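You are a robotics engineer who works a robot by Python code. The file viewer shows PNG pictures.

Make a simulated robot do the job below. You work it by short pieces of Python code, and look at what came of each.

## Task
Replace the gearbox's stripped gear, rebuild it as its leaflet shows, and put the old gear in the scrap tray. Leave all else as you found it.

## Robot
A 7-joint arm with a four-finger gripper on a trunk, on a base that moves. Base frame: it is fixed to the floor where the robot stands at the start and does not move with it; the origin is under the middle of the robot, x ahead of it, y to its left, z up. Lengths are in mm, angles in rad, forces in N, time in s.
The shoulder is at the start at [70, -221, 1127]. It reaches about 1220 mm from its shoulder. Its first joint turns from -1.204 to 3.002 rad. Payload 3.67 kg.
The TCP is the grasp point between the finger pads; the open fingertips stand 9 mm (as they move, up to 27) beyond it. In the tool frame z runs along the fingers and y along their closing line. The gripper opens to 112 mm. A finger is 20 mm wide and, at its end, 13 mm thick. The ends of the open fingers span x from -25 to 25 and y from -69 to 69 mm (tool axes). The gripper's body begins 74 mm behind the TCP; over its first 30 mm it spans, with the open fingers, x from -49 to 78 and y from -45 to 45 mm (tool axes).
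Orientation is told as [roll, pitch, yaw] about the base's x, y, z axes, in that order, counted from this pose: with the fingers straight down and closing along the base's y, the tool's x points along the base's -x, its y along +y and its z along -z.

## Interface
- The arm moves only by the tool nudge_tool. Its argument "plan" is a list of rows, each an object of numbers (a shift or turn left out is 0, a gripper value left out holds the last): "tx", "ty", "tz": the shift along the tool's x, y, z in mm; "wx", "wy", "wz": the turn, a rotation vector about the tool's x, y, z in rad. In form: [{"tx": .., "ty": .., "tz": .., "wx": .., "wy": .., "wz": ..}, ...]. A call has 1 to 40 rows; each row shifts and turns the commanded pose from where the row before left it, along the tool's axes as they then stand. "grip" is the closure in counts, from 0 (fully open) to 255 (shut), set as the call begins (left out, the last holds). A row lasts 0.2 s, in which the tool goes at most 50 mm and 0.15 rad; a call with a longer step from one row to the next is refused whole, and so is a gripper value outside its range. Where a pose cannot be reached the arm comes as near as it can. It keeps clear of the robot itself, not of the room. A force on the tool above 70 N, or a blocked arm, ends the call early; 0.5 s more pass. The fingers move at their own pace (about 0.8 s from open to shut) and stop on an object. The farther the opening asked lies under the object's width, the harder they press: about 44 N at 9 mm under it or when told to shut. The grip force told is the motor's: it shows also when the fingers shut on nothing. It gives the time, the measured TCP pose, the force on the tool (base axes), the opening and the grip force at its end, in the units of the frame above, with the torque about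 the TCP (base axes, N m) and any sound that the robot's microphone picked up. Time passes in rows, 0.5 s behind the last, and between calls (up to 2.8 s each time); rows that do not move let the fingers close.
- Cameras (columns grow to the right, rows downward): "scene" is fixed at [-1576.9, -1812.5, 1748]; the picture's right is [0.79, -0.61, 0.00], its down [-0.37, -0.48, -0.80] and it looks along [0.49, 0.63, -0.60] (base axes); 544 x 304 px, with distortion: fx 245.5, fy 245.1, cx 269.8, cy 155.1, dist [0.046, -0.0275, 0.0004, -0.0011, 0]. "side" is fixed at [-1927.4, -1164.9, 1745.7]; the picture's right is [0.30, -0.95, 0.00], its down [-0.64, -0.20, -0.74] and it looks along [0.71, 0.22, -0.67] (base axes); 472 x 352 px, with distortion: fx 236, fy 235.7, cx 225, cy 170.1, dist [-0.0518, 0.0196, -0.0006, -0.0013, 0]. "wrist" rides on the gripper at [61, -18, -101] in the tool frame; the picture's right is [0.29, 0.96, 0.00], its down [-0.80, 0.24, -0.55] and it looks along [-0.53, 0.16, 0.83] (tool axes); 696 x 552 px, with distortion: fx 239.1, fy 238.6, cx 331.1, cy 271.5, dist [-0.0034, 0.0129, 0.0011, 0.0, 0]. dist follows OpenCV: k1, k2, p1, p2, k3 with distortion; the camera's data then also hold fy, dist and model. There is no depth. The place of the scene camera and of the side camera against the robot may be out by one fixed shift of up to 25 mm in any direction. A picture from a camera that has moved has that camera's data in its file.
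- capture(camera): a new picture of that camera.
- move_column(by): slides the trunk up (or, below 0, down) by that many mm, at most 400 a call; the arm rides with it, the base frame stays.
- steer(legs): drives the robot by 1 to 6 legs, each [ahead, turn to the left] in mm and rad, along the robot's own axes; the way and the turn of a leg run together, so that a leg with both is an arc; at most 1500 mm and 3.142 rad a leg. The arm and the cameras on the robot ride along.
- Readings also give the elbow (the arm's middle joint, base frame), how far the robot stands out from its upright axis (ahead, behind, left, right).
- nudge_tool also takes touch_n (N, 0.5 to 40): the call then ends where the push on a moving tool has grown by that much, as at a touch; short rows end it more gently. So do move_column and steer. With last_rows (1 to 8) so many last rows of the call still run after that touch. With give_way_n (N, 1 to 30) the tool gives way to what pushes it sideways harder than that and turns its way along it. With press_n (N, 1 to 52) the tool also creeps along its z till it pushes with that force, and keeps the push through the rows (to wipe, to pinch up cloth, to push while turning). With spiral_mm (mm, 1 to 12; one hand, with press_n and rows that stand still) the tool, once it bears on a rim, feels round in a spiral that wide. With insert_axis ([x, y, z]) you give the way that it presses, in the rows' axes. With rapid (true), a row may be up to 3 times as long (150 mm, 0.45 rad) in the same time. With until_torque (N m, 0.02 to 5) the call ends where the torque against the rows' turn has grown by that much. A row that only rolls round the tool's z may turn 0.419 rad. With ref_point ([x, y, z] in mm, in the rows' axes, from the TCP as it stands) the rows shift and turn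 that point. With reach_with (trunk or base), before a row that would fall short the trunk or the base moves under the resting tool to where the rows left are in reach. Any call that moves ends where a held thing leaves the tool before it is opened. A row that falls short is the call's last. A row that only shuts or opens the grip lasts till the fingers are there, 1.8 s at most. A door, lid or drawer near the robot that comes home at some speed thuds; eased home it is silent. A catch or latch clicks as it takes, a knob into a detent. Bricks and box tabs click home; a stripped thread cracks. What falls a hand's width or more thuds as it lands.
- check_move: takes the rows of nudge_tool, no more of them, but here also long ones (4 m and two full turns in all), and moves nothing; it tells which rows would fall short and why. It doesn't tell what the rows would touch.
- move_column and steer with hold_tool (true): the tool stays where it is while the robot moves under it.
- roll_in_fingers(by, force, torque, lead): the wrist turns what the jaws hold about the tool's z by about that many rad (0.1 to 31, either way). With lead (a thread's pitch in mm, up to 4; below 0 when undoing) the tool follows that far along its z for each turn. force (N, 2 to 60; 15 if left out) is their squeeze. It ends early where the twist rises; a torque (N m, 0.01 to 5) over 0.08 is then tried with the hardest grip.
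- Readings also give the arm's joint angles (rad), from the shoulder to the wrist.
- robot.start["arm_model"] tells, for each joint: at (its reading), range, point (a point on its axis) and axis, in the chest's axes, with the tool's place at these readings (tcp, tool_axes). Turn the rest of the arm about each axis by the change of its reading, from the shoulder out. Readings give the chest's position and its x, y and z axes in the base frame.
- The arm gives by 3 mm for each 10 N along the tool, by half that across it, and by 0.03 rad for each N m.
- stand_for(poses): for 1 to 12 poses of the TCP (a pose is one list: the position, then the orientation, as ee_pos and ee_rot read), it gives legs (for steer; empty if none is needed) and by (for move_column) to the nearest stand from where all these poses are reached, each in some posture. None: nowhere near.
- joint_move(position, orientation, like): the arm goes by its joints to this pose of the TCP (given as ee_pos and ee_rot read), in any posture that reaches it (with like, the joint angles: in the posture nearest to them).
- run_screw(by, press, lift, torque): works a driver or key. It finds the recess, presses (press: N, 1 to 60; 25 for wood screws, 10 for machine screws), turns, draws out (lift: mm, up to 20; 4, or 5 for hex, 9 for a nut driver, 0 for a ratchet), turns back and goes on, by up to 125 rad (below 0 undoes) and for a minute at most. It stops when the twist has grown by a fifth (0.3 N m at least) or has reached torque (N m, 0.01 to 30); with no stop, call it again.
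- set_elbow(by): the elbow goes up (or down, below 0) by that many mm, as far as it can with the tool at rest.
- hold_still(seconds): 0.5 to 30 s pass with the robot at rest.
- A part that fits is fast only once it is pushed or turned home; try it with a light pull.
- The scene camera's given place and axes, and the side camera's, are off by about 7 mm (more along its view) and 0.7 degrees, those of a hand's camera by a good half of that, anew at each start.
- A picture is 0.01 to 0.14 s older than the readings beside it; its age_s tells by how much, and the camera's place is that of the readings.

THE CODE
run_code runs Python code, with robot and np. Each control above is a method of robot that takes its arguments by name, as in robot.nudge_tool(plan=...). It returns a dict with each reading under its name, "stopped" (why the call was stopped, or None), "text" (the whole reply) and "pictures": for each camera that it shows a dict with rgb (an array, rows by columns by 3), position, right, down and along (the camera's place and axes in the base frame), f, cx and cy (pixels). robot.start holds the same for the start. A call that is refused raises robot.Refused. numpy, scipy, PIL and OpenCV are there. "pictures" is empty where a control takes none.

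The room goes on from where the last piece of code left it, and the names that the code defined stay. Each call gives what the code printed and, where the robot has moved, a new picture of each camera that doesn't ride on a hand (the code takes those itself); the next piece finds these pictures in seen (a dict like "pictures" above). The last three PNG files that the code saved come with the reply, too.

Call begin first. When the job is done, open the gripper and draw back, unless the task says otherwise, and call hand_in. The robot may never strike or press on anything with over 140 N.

Request:
begin()

```text
The code runs in /workdir/runs/start0.
time_s: 0.0
ee_pos: [706.2, 16.8, 1087.7]
ee_rot: [0.001, 0.001, 0.002]
force: [0.1, -0.4, 0.2]
moment: [0.01, -0.03, -0.02]
opening: 112.0
finger_force: 0.0
joint angles: [2.241, 0.382, 1.063, 1.733, 2.164, 1.299, -2.037]
elbow: [470.7, -387.2, 1418.0]
trunk travel left (down, up): [-575.0, 265.0]
robot x, y, heading: [0.3, 1.6, 0.004]
stands out: [765.0, 280.0, 300.0, 475.0]
chest position: [-0.3, -0.5, 1127.3]
chest axes: [[1.0, 0.0, -0.0002], [0.0, 1.0, 0.0003], [0.0002, -0.0003, 1.0]]
at 0 s; pictures: scene, side
```

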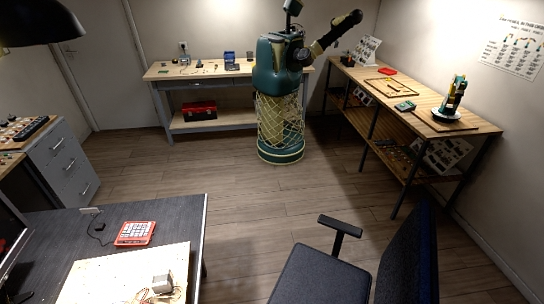

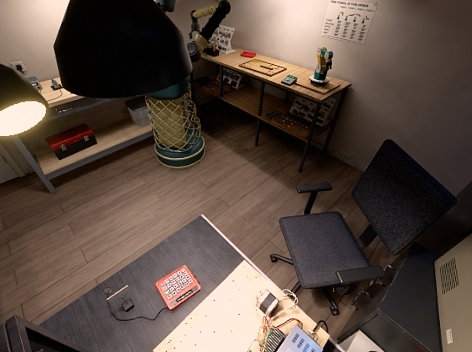

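```python
from PIL import Image
import cv2, json
print(robot.start.keys())
print(robot.start['arm_model'])
r=robot.capture(camera='wrist')
print(r['text'])
p=r['pictures']['wrist']
print({k:v for k,v in p.items() if k!='rgb'})
Image.fromarray(p['rgb']).resize((1392,1104),Image.LANCZOS).save('w.png')
s=robot.start['pictures']['scene']['rgb']
Image.fromarray(s[0:200,300:544]).resize((1220,1000),Image.LANCZOS).save('s.png')
s=robot.start['pictures']['side']['rgb']
Image.fromarray(s[0:150,180:380]).resize((1200,900),Image.LANCZOS).save('s2.png')
```

```text
dict_keys(['stopped', 'text', 'time_s', 'ee_pos', 'ee_rot', 'force', 'moment', 'opening', 'finger_force', 'joint angles', 'elbow', 'trunk travel left (down, up)', 'robot x, y, heading', 'stands out', 'chest position', 'chest axes', 'pictures', 'arm_model'])
{'at': [2.24065, 0.38275, 1.06325, 1.73346, 2.16508, 1.298, -2.03645], 'range': [[-1.15192, 2.96706], [-0.40143, 2.56563], [-2.56563, 2.56563], [0.03491, 2.51327], [-2.86234, 2.86234], [-2.00713, 2.00713], [-3.00197, 3.00197]], 'point': [[69.8, -135.9, 0.1], [69.8, -221.2, 0.2], [183.2, -279.4, 90.0], [468.3, -385.7, 293.2], [564.2, -262.2, 271.6], [705.5, 18.6, 183.6], [705.5, 18.6, 128.6]], 'axis': [[0.0, -1.0, 0.0003], [0.621, -0.0002, -0.7838], [0.7271, -0.3734, 0.5761], [-0.4004, 0.4511, 0.7976], [0.4327, 0.8604, -0.2694], [-0.8935, 0.4491, -0.0006], [0.0005, -0.0003, -1.0]], 'slides': [False, False, False, False, False, False, False], 'tcp': [705.6, 18.5, -37.9], 'tool_axes': [[-1.0, 0.0, -0.0005], [0.0, 1.0, -0.0003], [0.0005, -0.0003, -1.0]]}
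taken
{'position': array([ 645.4,   -1.3, 1189.6]), 'right': array([-2.882e-01,  9.576e-01,  5.000e-04]), 'down': array([0.7972, 0.2396, 0.5542]), 'along': array([ 0.5306,  0.1601, -0.8323]), 'f': 239.1, 'cx': 331.1, 'cy': 271.5, 'fy': 238.6, 'dist': array([-0.0034,  0.0129,  0.0011,  0.    ,  0.    ]), 'model': 'radial', 'age_s': 0.113}
at 0 s; pictures: w.png, s.png, s2.png
```

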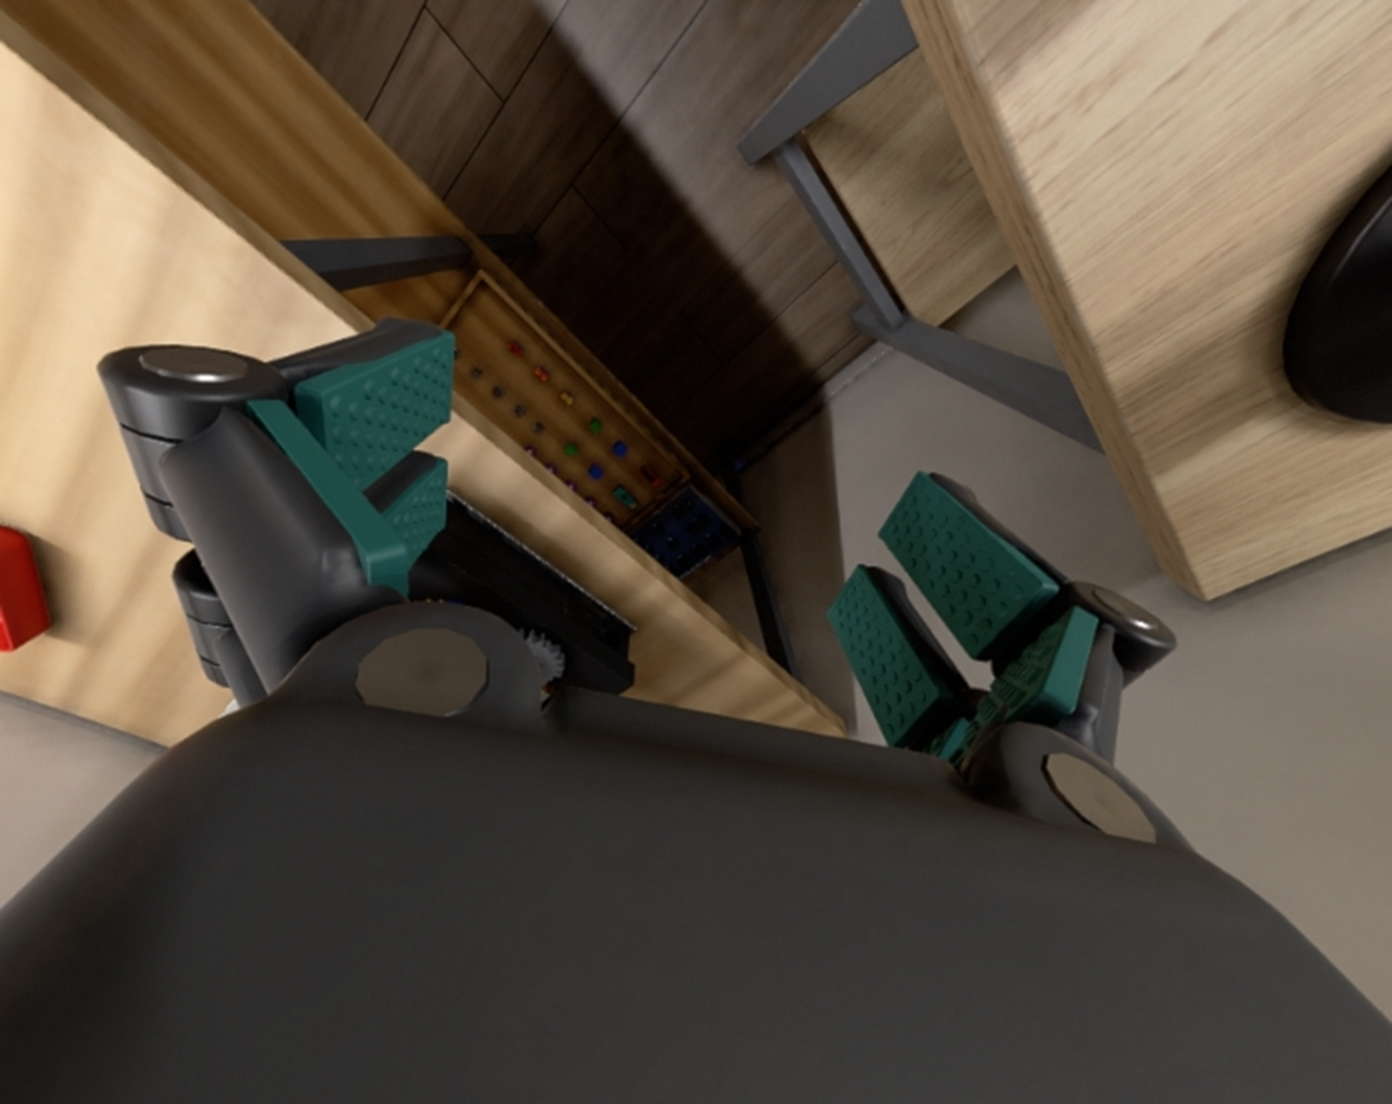

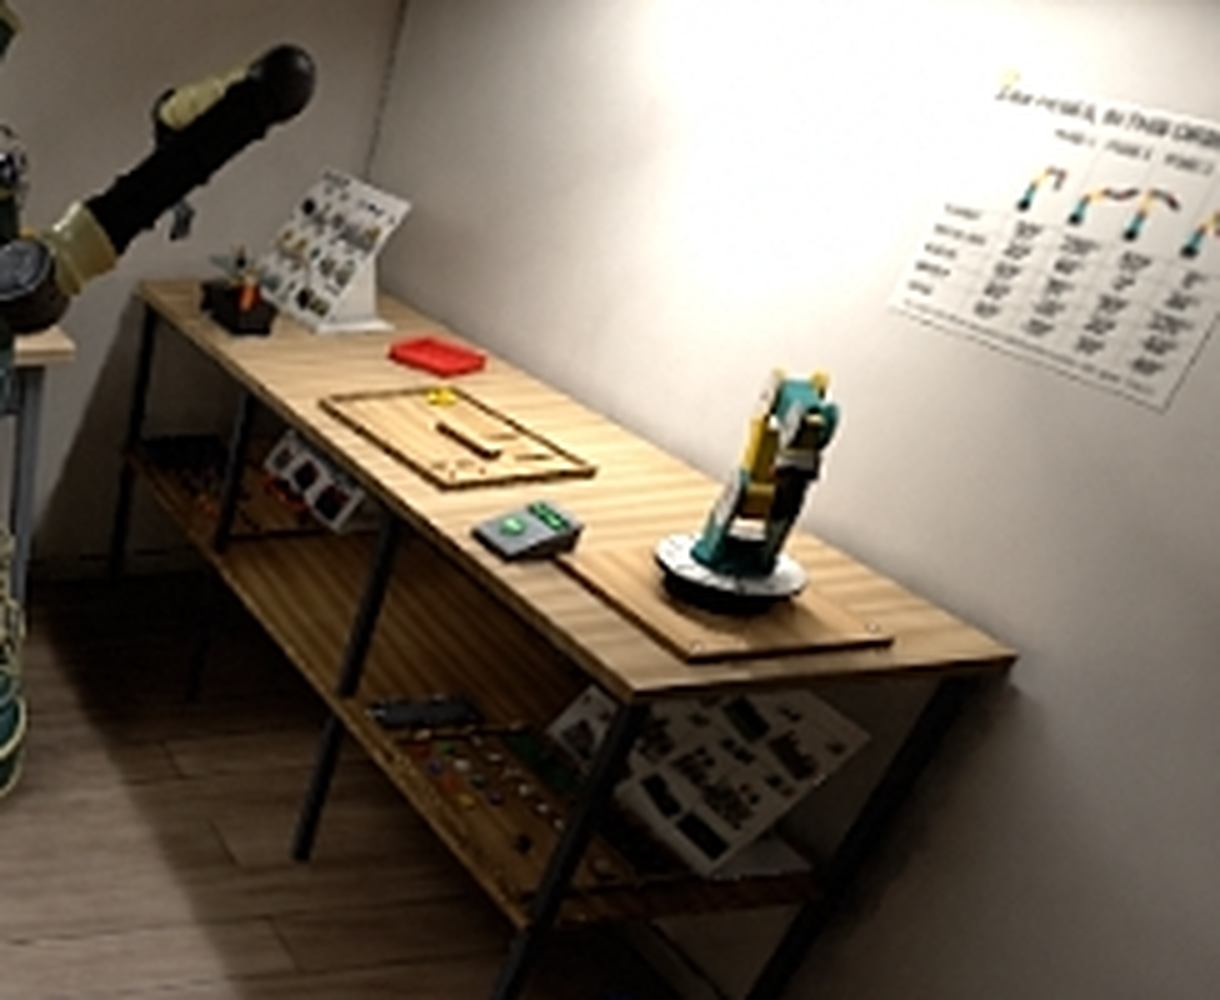

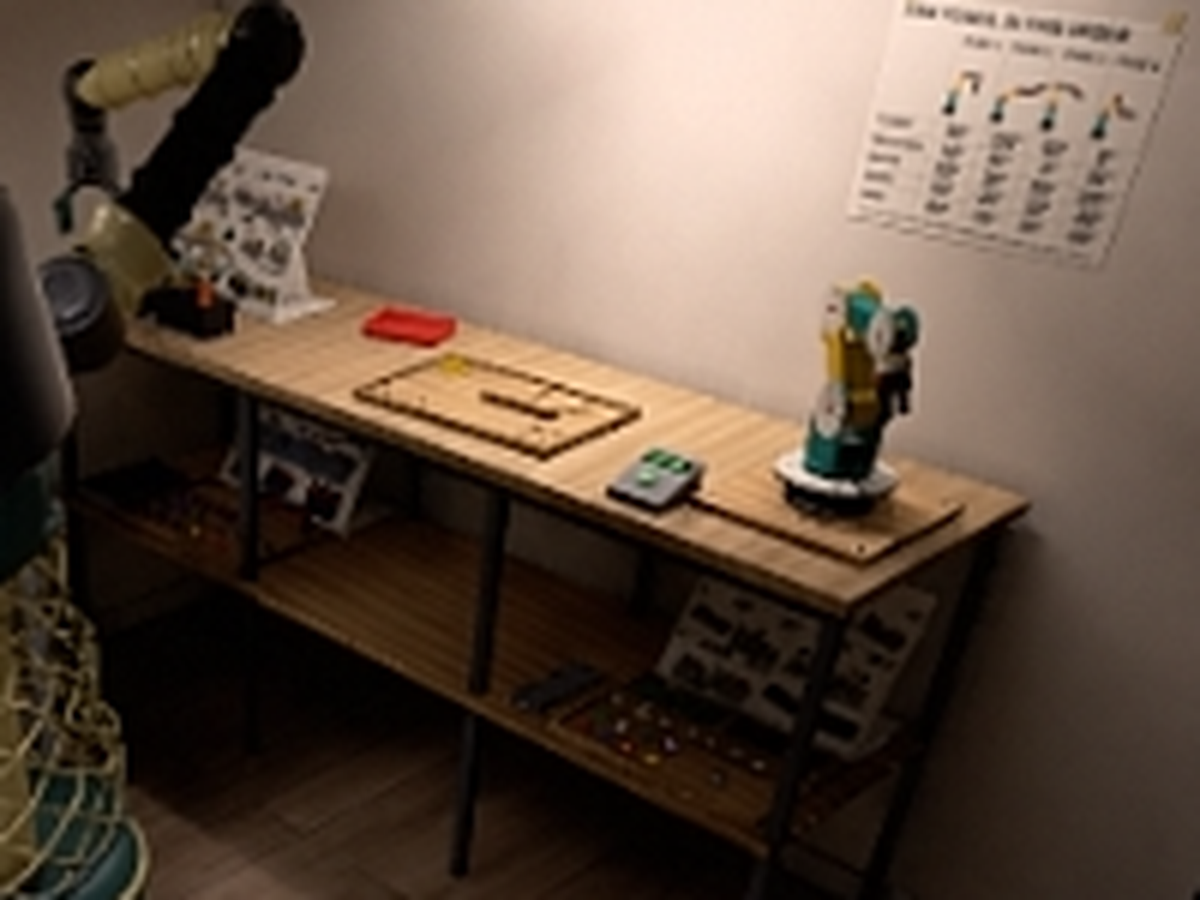

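```python
from scipy.spatial.transform import Rotation as Rot
np.set_printoptions(precision=3,suppress=True,linewidth=150)
R0=np.diag([-1.,1,-1])
def Rof(rpy): return Rot.from_euler('xyz',rpy).as_matrix()@R0
def rpyof(R): return Rot.from_matrix(R@R0.T).as_euler('xyz')
def Kof(p): return np.array([[p['f'],0,p['cx']],[0,p.get('fy',p['f']),p['cy']],[0,0,1.]])
def Rc(p): return np.array([p['right'],p['down'],p['along']]).T
def ray(p,uv):
    n=cv2.undistortPoints(np.array([[uv]],float),Kof(p),np.array(p['dist'],float))[0,0]
    d=Rc(p)@np.array([n[0],n[1],1.]); return np.array(p['position'],float),d/np.linalg.norm(d)
def atz(p,uv,z):
    o,d=ray(p,uv); return o+d*(z-o[2])/d[2]
def proj(p,X):
    X=np.atleast_2d(np.array(X,float))
    c=(X-p['position'])@Rc(p)
    uv,_=cv2.projectPoints(c,np.zeros(3),np.zeros(3),Kof(p),np.array(p['dist'],float))
    return uv[:,0]
def tri(obs):
    A=np.zeros((3,3));b=np.zeros(3);rs=[]
    for p,uv in obs:
        o,d=ray(p,uv);M=np.eye(3)-np.outer(d,d);A+=M;b+=M@o;rs.append((o,M))
    X=np.linalg.solve(A,b)
    return X,[round(float(np.linalg.norm(M@(X-o))),2) for o,M in rs]
sc=robot.start['pictures']['scene'];sd=robot.start['pictures']['side']
def a(u,v): return (300+u/5-.5,v/5-.5)
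def b(u,v): return (180+u/6-.5,v/6-.5)
for n,u1,u2 in [('corner near',(636,692),(846,600)),('corner far',(1015,655),(1028,500)),('red',(437,352),(410,322)),('gearbox',(240,305),(190,310)),('leaflet TR',(410,204),(328,170)),('trayA',(320,400),(357,392)),('trayB',(443,487),(545,455)),('trayC',(595,468),(640,410)),('yellow',(441,397),(453,364))]:
    print(n,tri([(sc,a(*u1)),(sd,b(*u2))]))
w0=p
for uv in [(845,735),(20,540),(630,630),(0,28),(1208,598)]:
    print(uv,atz(w0,(uv[0]/2,uv[1]/2),750))
```

```text
corner near (array([   55.495, -1371.732,   871.23 ]), [6.15, 6.15])
corner far (array([  504.431, -1644.004,   883.984]), [1.7, 1.7])
red (array([ 936.491, -537.531,  919.913]), [9.45, 9.45])
gearbox (array([ 827.882, -124.154,  937.764]), [6.94, 6.94])
leaflet TR (array([1044.262, -335.985, 1150.507]), [9.74, 9.74])
trayA (array([ 553.982, -533.996,  906.201]), [8.44, 8.44])
trayB (array([ 385.296, -892.984,  898.329]), [6.68, 6.68])
trayC (array([  634.973, -1016.041,   904.644]), [5.62, 5.62])
yellow (array([ 755.066, -662.531,  904.859]), [10.89, 10.89])
(845, 735) [1179.577  447.273  750.   ]
(20, 540) [1117.684 -572.9    750.   ]
(630, 630) [1063.312   82.429  750.   ]
(0, 28) [ 677.454 -415.515  750.   ]
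(1208, 598) [814.666 719.387 750.   ]
at 0 s; pictures: none, as the robot has not moved
```

```python
state={'r':None}
def upd(r):
    if 'ee_pos' in r: state['r']=r
    return r
upd(robot.start)
def pose():
    r=state['r']; return np.array(r['ee_pos'],float),Rof(r['ee_rot'])
def brief(r):
    print('t',r.get('time_s'),'pos',r.get('ee_pos'),'rot',r.get('ee_rot'),'F',r.get('force'),'M',r.get('moment'),'open',r.get('opening'),r.get('finger_force'),'stop',r.get('stopped'))
    known=('time_s','ee_pos','ee_rot','force','moment','opening','finger_force','joint angles','elbow','trunk travel','robot x','stands out','chest')
    for l in r['text'].split('\n'):
        if not l.startswith(known): print('   >',l)
def rows_to(P,R,P0,R0_,step=40,astep=0.12):
    d=np.array(P,float)-P0; rv=Rot.from_matrix(R0_.T@R).as_rotvec()
    n=int(max(1,np.ceil(np.linalg.norm(d)/step),np.ceil(np.linalg.norm(rv)/astep)))
    rows=[];Rk=R0_.copy();dR=Rot.from_rotvec(rv/n).as_matrix()
    for i in range(n):
        t=Rk.T@(d/n);w=rv/n
        rows.append(dict(tx=float(t[0]),ty=float(t[1]),tz=float(t[2]),wx=float(w[0]),wy=float(w[1]),wz=float(w[2])));Rk=Rk@dR
    return rows
def goto(P,R=None,step=40,astep=0.12,quiet=False,**kw):
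    P0,Ra=pose()
    if R is None:R=Ra
    rows=rows_to(P,R,P0,Ra,step,astep)
    for i in range(0,len(rows),40):
        r=upd(robot.nudge_tool(plan=rows[i:i+40],**kw))
        if r['stopped']:break
    if not quiet or r['stopped']: brief(r)
    return r
def chk(P,R=None):
    P0,Ra=pose()
    if R is None:R=Ra
    print(robot.check_move(plan=rows_to(P,R,P0,Ra,100,0.3))['text'])
pics={}
def snap(name,scale=2,save=True,rot=False):
    p=robot.capture(camera='wrist')['pictures']['wrist'];p['tcp']=pose();pics[name]=p
    if save:
        im=Image.fromarray(p['rgb']).resize((696*scale,552*scale),Image.LANCZOS)
        if rot: im=im.rotate(180)
        im.save(name+'.png')
    return p
def Rz(a):return Rot.from_euler('z',a).as_matrix()
def Ry(a):return Rot.from_euler('y',a).as_matrix()
def Rx(a):return Rot.from_euler('x',a).as_matrix()
chk([850,-150,1280],Rof([0,-0.2,-0.52]))
r=goto([720,0,1250])
r=goto([850,-150,1280],Rof([0,-0.2,-0.52]))
print(r['text'])
snap('a1',rot=True)
```

```text
every row is in reach
t 1.5 pos [719.3, 1.4, 1252.2] rot [0.002, 0.001, 0.002] F [-0.1, -0.7, 0.1] M [-0.01, -0.01, -0.02] open 112.0 0.1 stop None
   > joints allow a turn about the tool's z of: [5.585, -1.047]
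t 3.3 pos [849.1, -149.2, 1280.4] rot [0.0, -0.202, -0.525] F [-0.1, 0.5, -0.2] M [-0.04, -0.04, 0.05] open 112.0 0.0 stop None
   > joints allow a turn about the tool's z of: [5.236, -1.047]
time_s: 3.3
ee_pos: [849.1, -149.2, 1280.4]
ee_rot: [0.0, -0.202, -0.525]
force: [-0.1, 0.5, -0.2]
moment: [-0.04, -0.04, 0.05]
opening: 112.0
finger_force: 0.0
joint angles: [2.375, 0.424, 0.974, 1.323, 2.121, 1.52, -1.932]
elbow: [421.5, -409.1, 1465.0]
joints allow a turn about the tool's z of: [5.236, -1.047]
trunk travel left (down, up): [-575.0, 265.0]
robot x, y, heading: [0.3, 1.6, 0.004]
stands out: [907.0, 280.0, 300.0, 507.0]
chest position: [-0.5, -0.3, 1126.9]
chest axes: [[1.0, 0.0, 0.0], [0.0, 1.0, 0.0], [0.0, 0.0, 1.0]]
at 3 s; pictures: scene, side, a1.png
```

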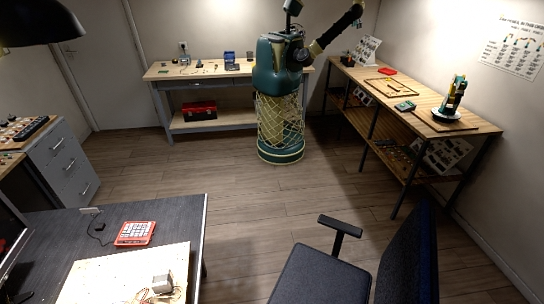

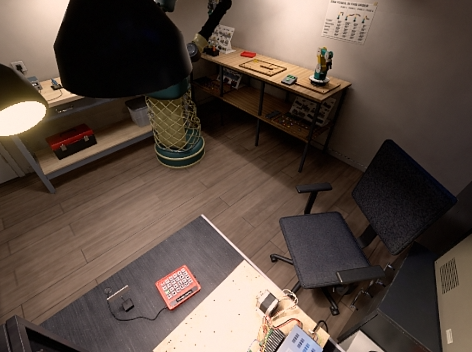

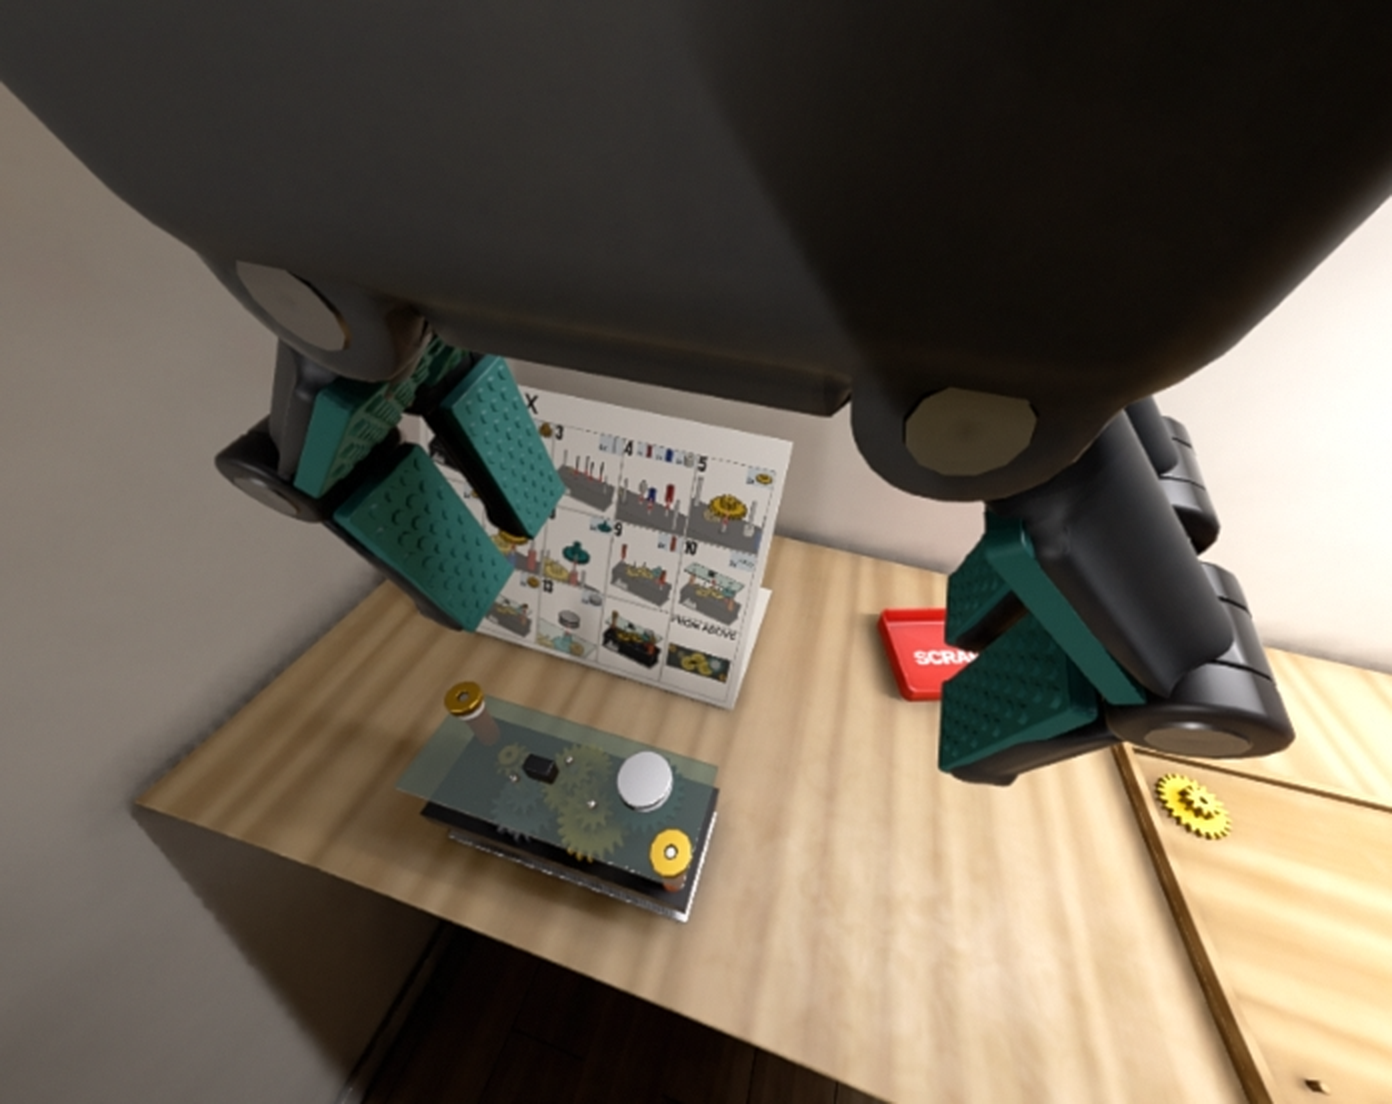

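```python
def pt(name,u,v,scale=2,rot=True):
    # pixel in saved image -> (pic, uv)
    uu=(u+.5)/scale-.5;vv=(v+.5)/scale-.5
    if rot: uu=695-uu;vv=551-vv
    return pics[name],(uu,vv)
r=goto([880,-130,1230],Rof([0,-0.6,-0.52]))
snap('a2',rot=True)
```

```text
t 4.6 pos [881.3, -130.7, 1228.6] rot [0.004, -0.599, -0.52] F [0.0, 0.5, -0.5] M [-0.01, 0.0, 0.01] open 112.0 0.1 stop None
   > joints allow a turn about the tool's z of: [5.236, -1.222]
at 5 s; pictures: scene, side, a2.png
```

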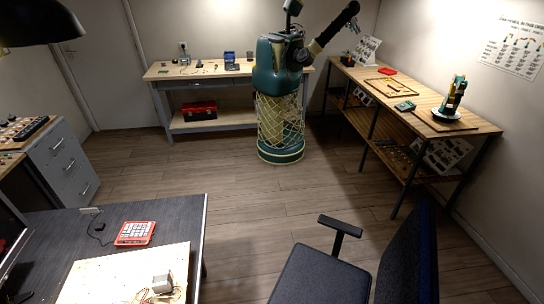

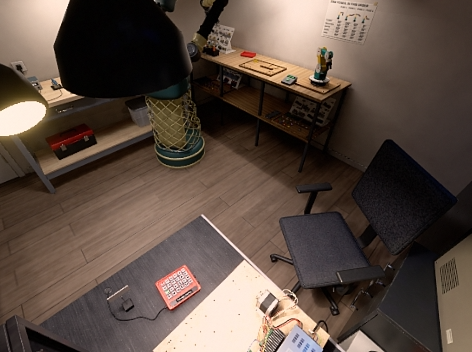

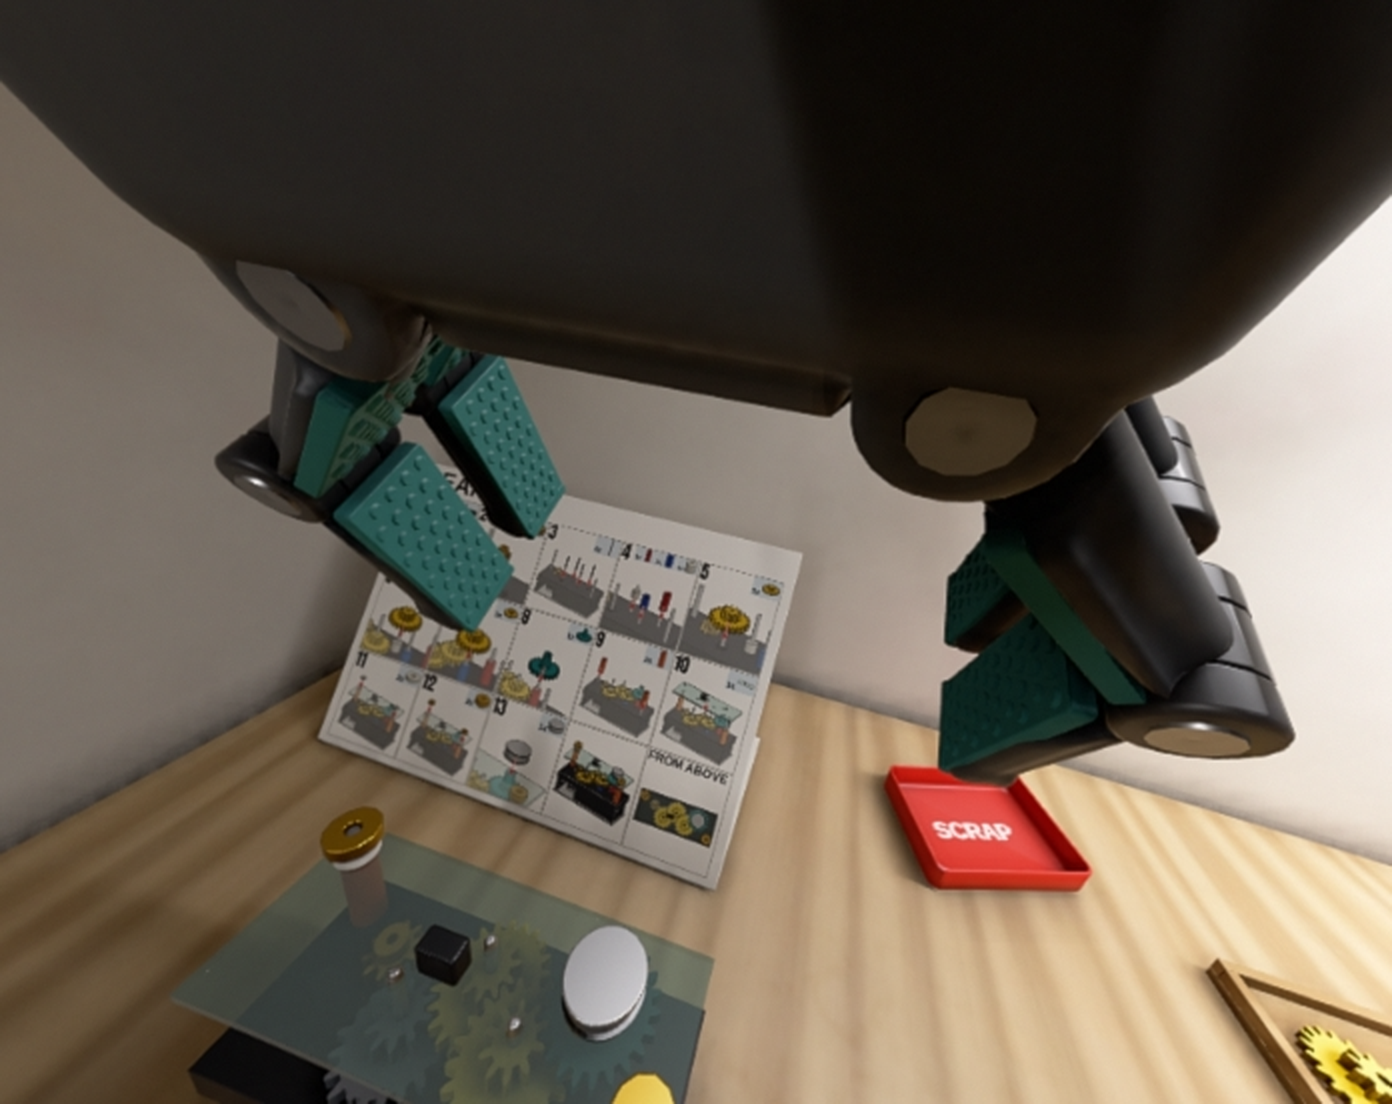

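```python
for n,u1,u2 in [('LTR',(792,441),(802,553)),('LBR',(733,707),(716,888)),('nutL',(464,696),(352,829)),('knob',(644,780),(606,976)),('pin1',(569,760),(490,941)),('pin2',(591,804),(515,1024)),('pin0',(514,777),(395,975)),('red1',(878,611),(886,768)),('red2',(903,698),(932,884)),('cov',(397,789),(172,998)),('cov2',(718,766),(713,959)),('tray',(1117,745),(1217,962))]:
    print(n,tri([pt('a1',*u1),pt('a2',*u2)]))
print(atz(*pt('a2',319,738),905))
```

```text
LTR (array([1152.552, -298.225, 1120.504]), [0.45, 0.45])
LBR (array([1028.197, -225.33 ,  844.728]), [0.03, 0.03])
nutL (array([1006.332,   17.276, 1001.138]), [0.97, 0.97])
knob (array([ 913.866, -116.999,  988.699]), [0.49, 0.49])
pin1 (array([945.164, -60.744, 980.126]), [0.79, 0.79])
pin2 (array([907.543, -76.797, 981.906]), [0.36, 0.36])
pin0 (array([943.785, -18.638, 972.481]), [0.15, 0.15])
red1 (array([1105.421, -443.019,  877.224]), [0.75, 0.75])
red2 (array([ 991.279, -426.736,  854.62 ]), [0.75, 0.75])
cov (array([940.846,  52.034, 999.956]), [0.56, 0.56])
cov2 (array([ 920.211, -177.019,  966.748]), [0.52, 0.52])
tray (array([ 881.725, -613.169,  882.783]), [0.73, 0.73])
[1185.389  116.347  905.   ]
at 5 s; pictures: none, as the robot has not moved
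```

```python
print(atz(*pt('a2',319,738),845))
CAM=np.array([61,-18,-101.])
LBR=np.array([1028.2,-225.3,845]);LTR=np.array([1152.5,-298.2,1120.5]);LBL=atz(*pt('a2',319,738),845)
ex=(LBR-LBL);W=np.linalg.norm(ex);ex/=W
ey=LBR-LTR;ey-=ex*(ey@ex);H=np.linalg.norm(ey);ey/=H
nrm=np.cross(ey,ex);print(W,H,ex,ey,nrm)
C=(LBL+LTR)/2
R=Rof([0,-1.0,-0.52])
cam=C+nrm*250+np.array([0,0,30])
P=cam-R@CAM
print(cam,P)
chk(P,R)
```

```text
[1250.89   150.064  845.   ]
436.45032580251797 310.90935085142013 [-0.51 -0.86  0.  ] [-0.399  0.236 -0.886] [-0.762  0.452  0.463]
[1011.173   38.962 1128.619] [1122.474   -4.023 1125.378]
every row is in reach
at 5 s; pictures: scene, side
```

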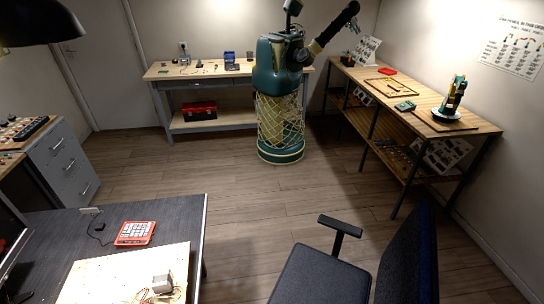

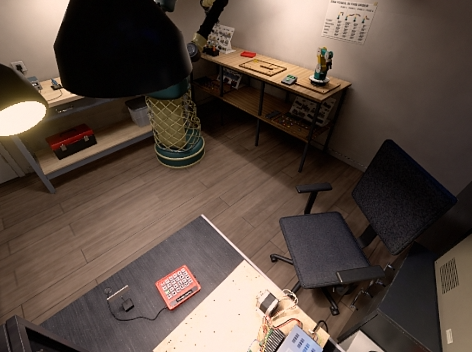

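```python
r=goto(P+np.array([-20,10,15]),R)
print(r['text'])
p=snap('l1',rot=True)
def rectify(p,O,ex,ey,w,h,s=4,interp=cv2.INTER_LANCZOS4):
    u,v=np.meshgrid(np.arange(int(w*s))/s,np.arange(int(h*s))/s)
    X=O+u[...,None]*ex+v[...,None]*ey
    c=(X-p['position'])@Rc(p)
    x=c[...,0]/c[...,2];y=c[...,1]/c[...,2];r2=x*x+y*y
    k1,k2,p1,p2,k3=p['dist'];f=1+k1*r2+k2*r2*r2
    xd=x*f+2*p1*x*y+p2*(r2+2*x*x);yd=y*f+p1*(r2+2*y*y)+2*p2*x*y
    mx=(p['f']*xd+p['cx']).astype('f4');my=(p.get('fy',p['f'])*yd+p['cy']).astype('f4')
    mx[c[...,2]<=1]=-10
    return cv2.remap(p['rgb'],mx,my,interp)
O=LBL-ey*H
Image.fromarray(rectify(p,O-20*ex-20*ey,ex,ey,W+40,H+40,3.2)).save('l1r.png')
```

```text
t 6.4 pos [1103.8, 4.4, 1140.2] rot [-0.015, -0.999, -0.506] F [-0.1, -0.1, 0.3] M [-0.04, -0.03, 0.03] open 112.0 0.1 stop None
   > joints allow a turn about the tool's z of: [4.538, -1.396]
time_s: 6.4
ee_pos: [1103.8, 4.4, 1140.2]
ee_rot: [-0.015, -0.999, -0.506]
force: [-0.1, -0.1, 0.3]
moment: [-0.04, -0.03, 0.03]
opening: 112.0
finger_force: 0.1
joint angles: [2.049, -0.079, 0.731, 0.871, 1.482, 1.084, -1.616]
elbow: [541.8, -157.8, 1341.1]
joints allow a turn about the tool's z of: [4.538, -1.396]
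trunk travel left (down, up): [-575.0, 265.0]
robot x, y, heading: [0.3, 1.6, 0.004]
stands out: [1155.0, 280.0, 300.0, 300.0]
chest position: [-0.5, -0.7, 1127.2]
chest axes: [[1.0, -0.0002, 0.0001], [0.0002, 1.0, 0.0005], [-0.0001, -0.0005, 1.0]]
at 6 s; pictures: scene, side, l1.png, l1r.png
```

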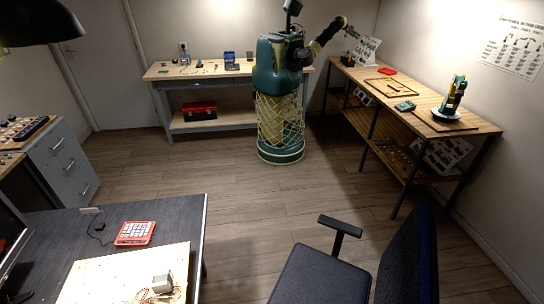

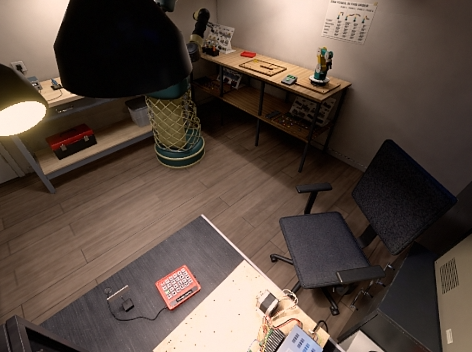

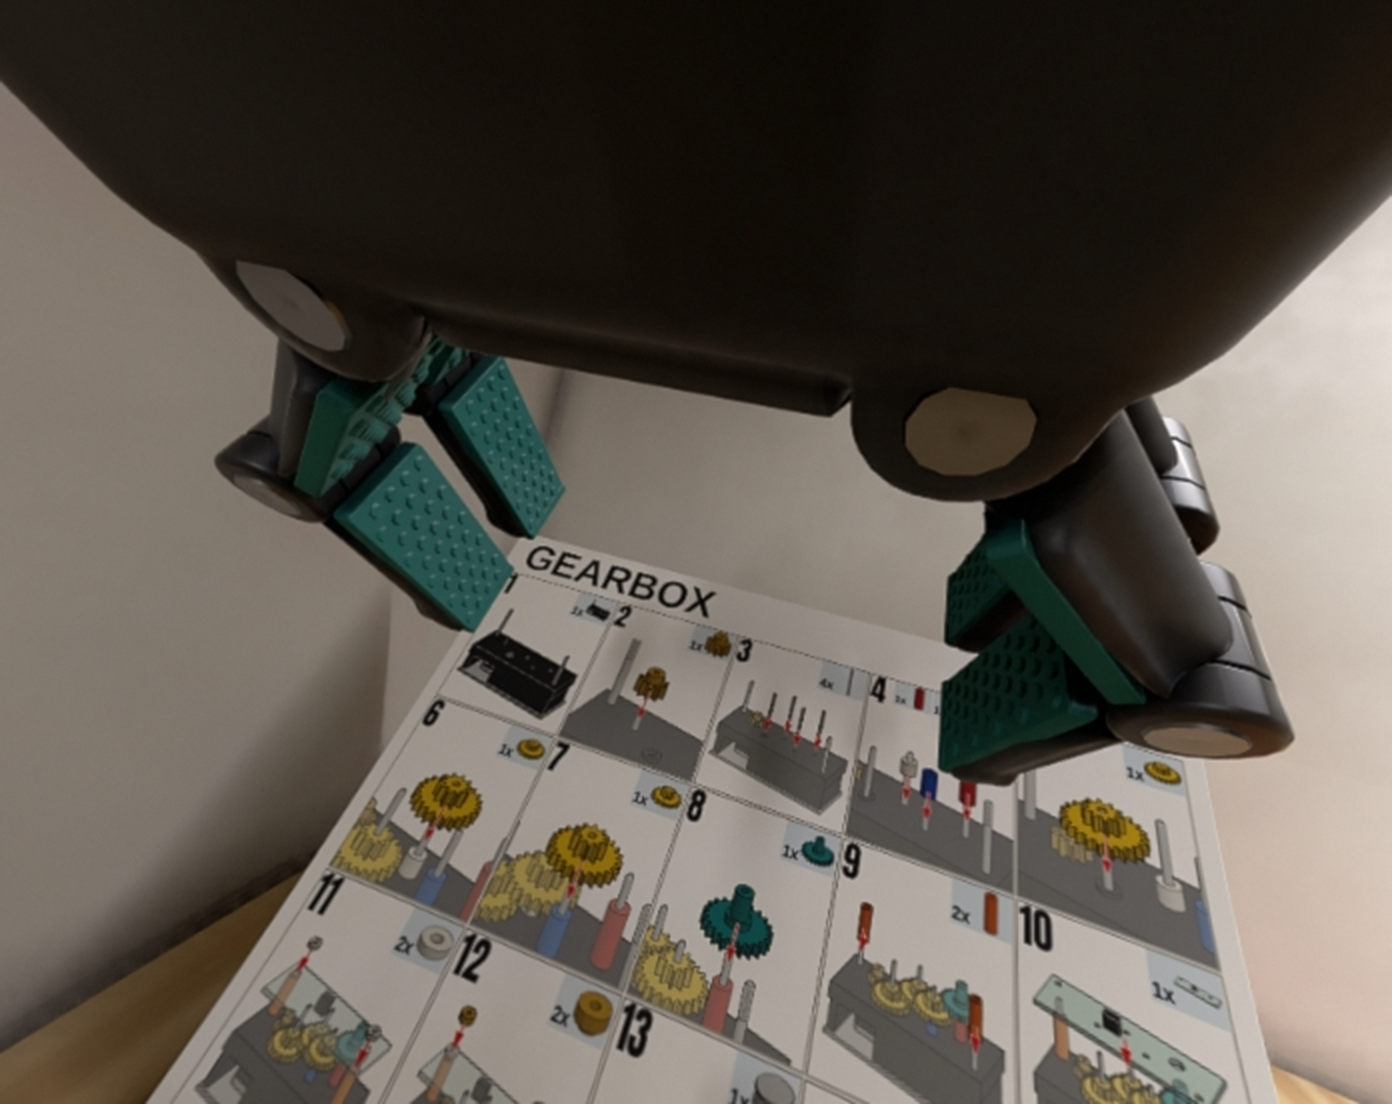

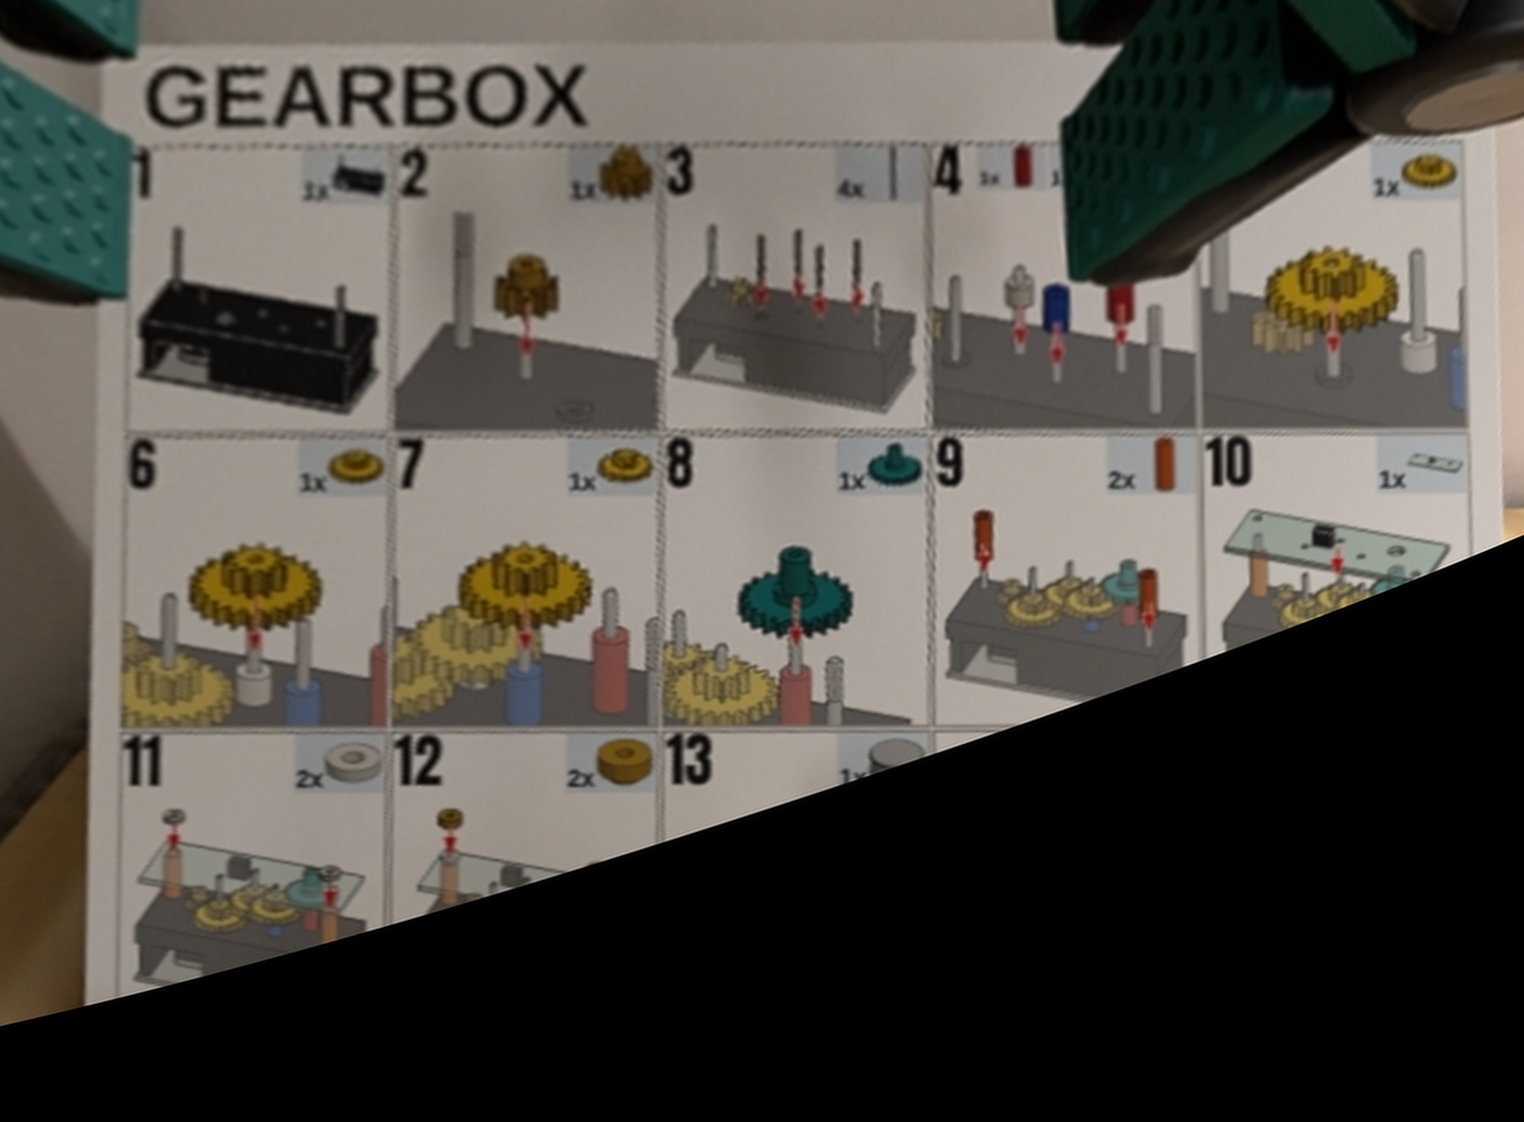

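```python
R=Rof([0,-0.65,-0.52])
cam=C+nrm*230+ex*30+np.array([0,0,35])
P=cam-R@CAM
print(cam,P)
r=goto(P,R)
p=snap('l2',rot=True)
Image.fromarray(rectify(p,O-20*ex-20*ey,ex,ey,W+40,H+40,3.2)).save('l2r.png')
```

```text
[1011.108    4.118 1124.349] [1115.239  -34.761 1080.861]
t 7.5 pos [1113.9, -33.7, 1081.0] rot [0.006, -0.649, -0.521] F [-0.5, -1.0, -0.1] M [-0.04, 0.01, -0.01] open 112.0 0.0 stop None
   > joints allow a turn about the tool's z of: [4.887, -1.047]
at 8 s; pictures: scene, side, l2.png, l2r.png
```

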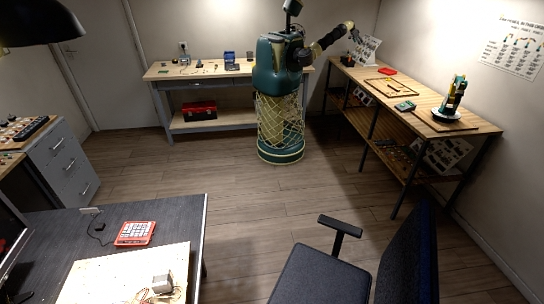

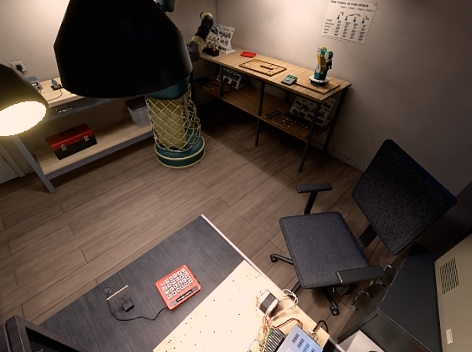

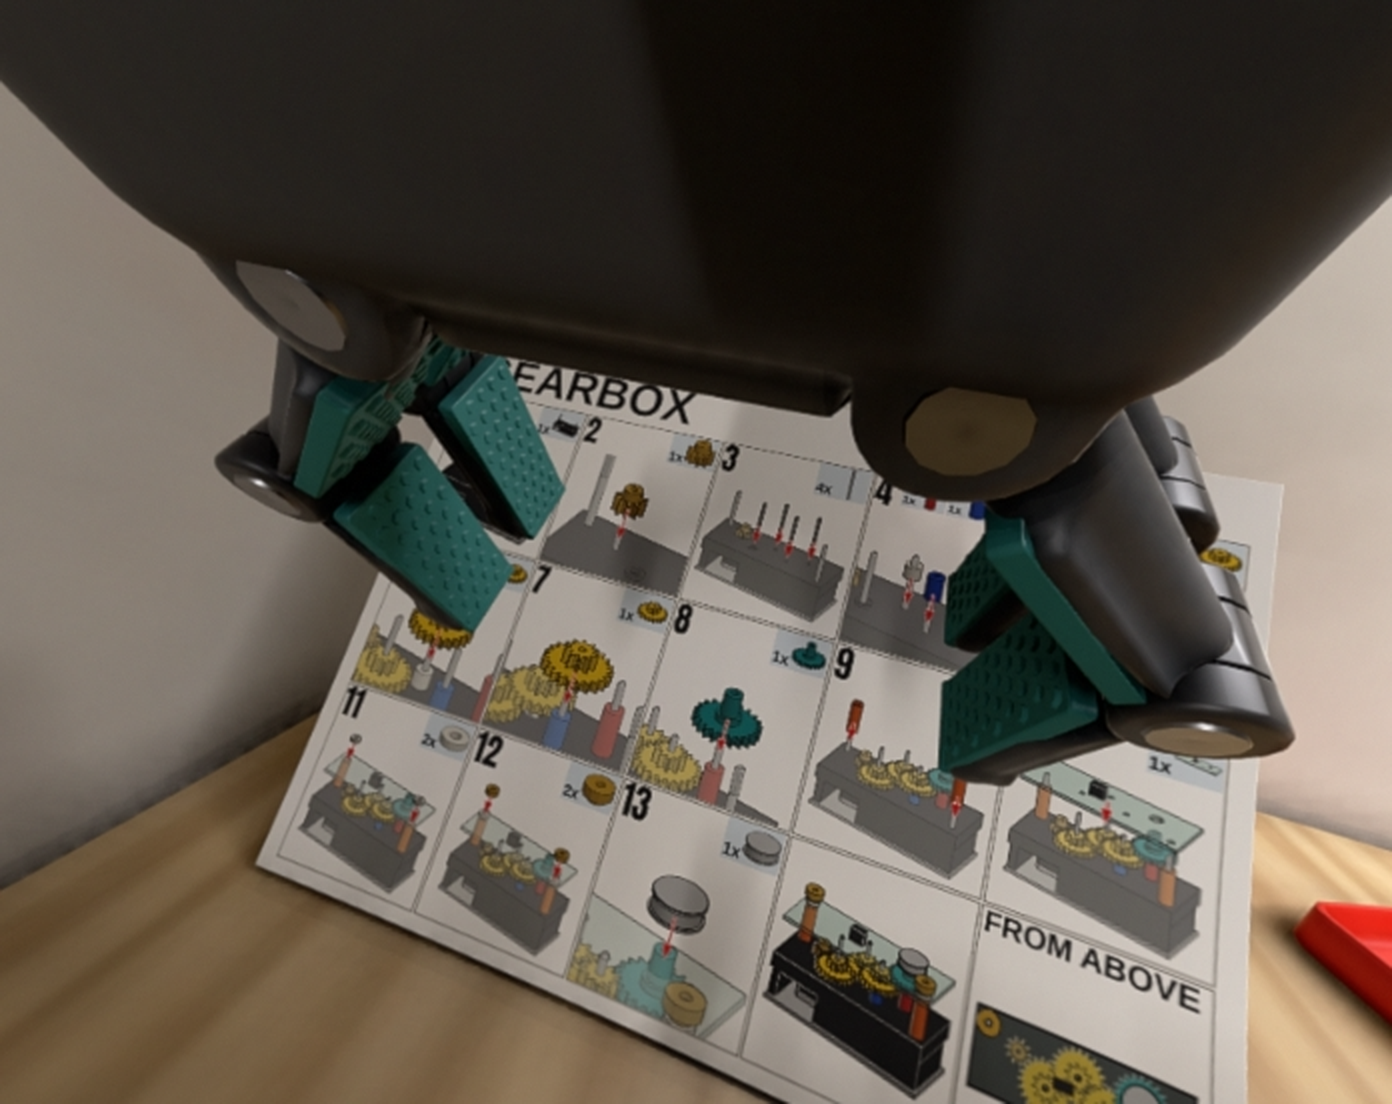

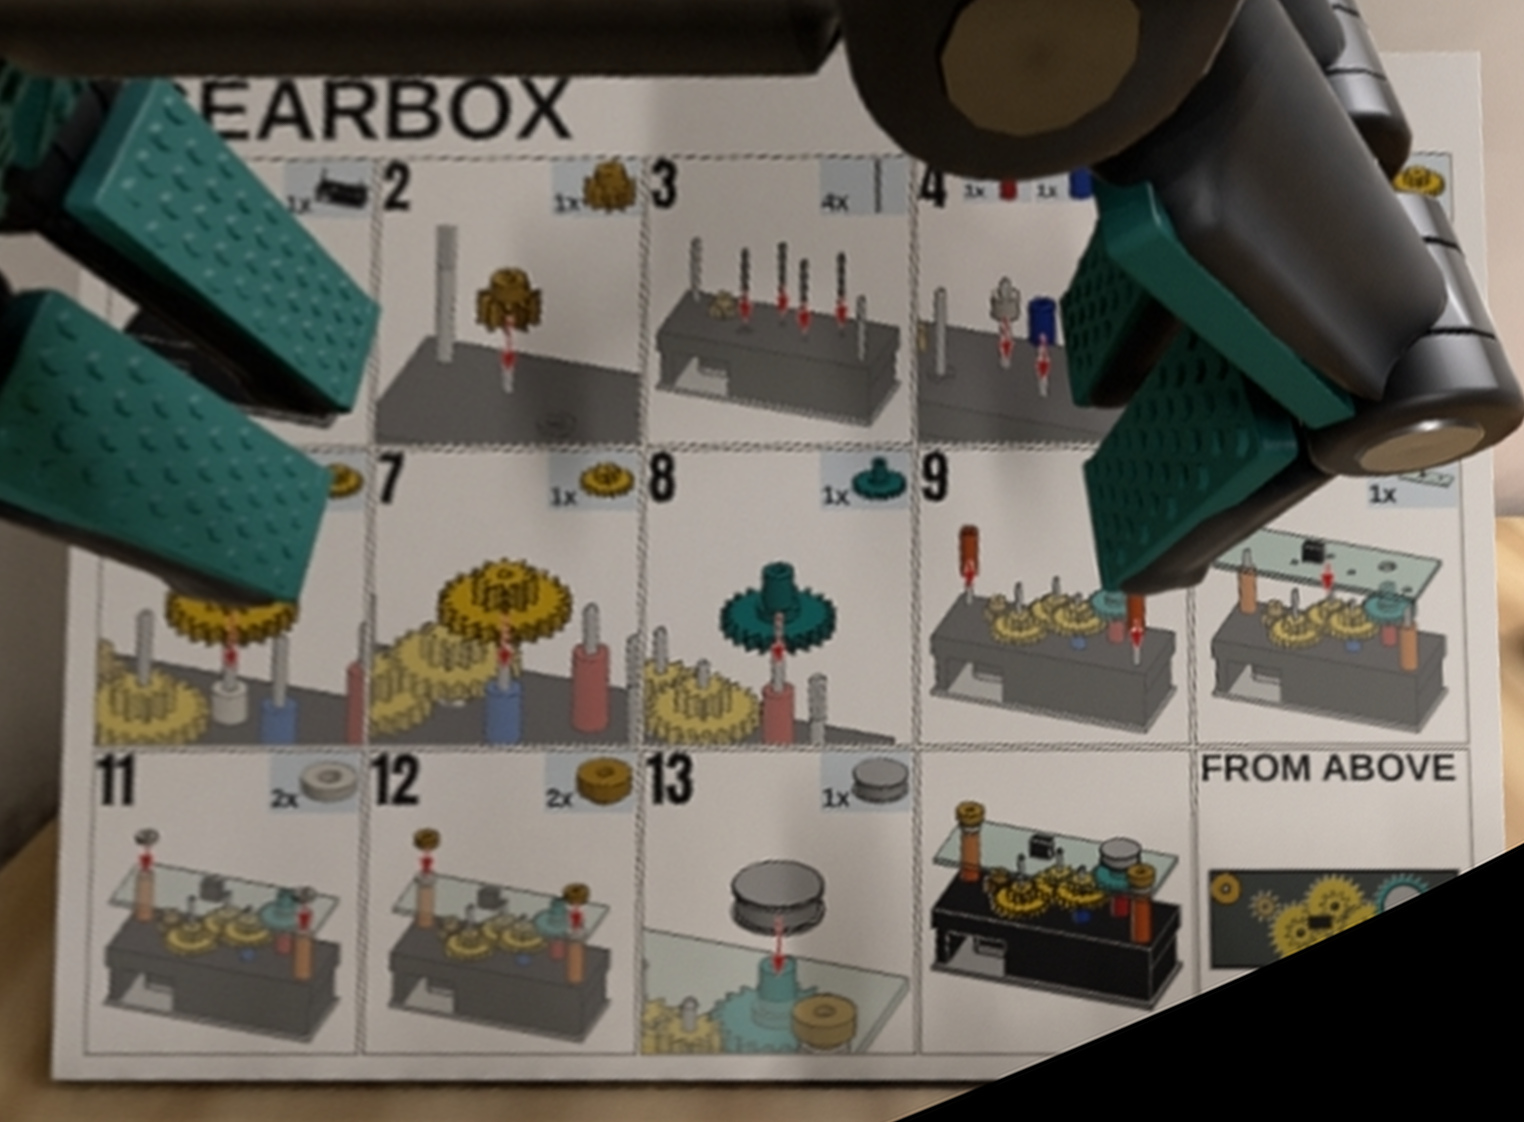

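```python
R=Rof([0,-0.6,-0.52])
cam=C+nrm*240+ex*150+np.array([0,0,10])
P=cam-R@CAM
print(cam,P)
r=goto(P,R)
p=snap('l3',rot=True)
Image.fromarray(rectify(p,O+ex*200-20*ey,ex,ey,W-180,H+40,4)).save('l3r.png')
r=goto([940,-70,1090],Rof([0,0,-0.52]))
p=snap('g1',rot=True)
```

```text
[ 942.259  -94.565 1103.984] [1044.385 -132.296 1055.068]
t 8.8 pos [1045.5, -131.0, 1055.8] rot [0.002, -0.603, -0.524] F [0.0, -0.3, -0.5] M [-0.03, 0.01, 0.03] open 112.0 0.0 stop None
   > joints allow a turn about the tool's z of: [4.887, -1.222]
t 10.4 pos [936.5, -70.7, 1090.1] rot [0.001, -0.005, -0.52] F [0.4, -0.1, -0.1] M [0.02, -0.01, 0.01] open 112.0 0.0 stop None
   > joints allow a turn about the tool's z of: [5.236, -1.047]
at 10 s; pictures: scene, side, l3.png, l3r.png, g1.png
```

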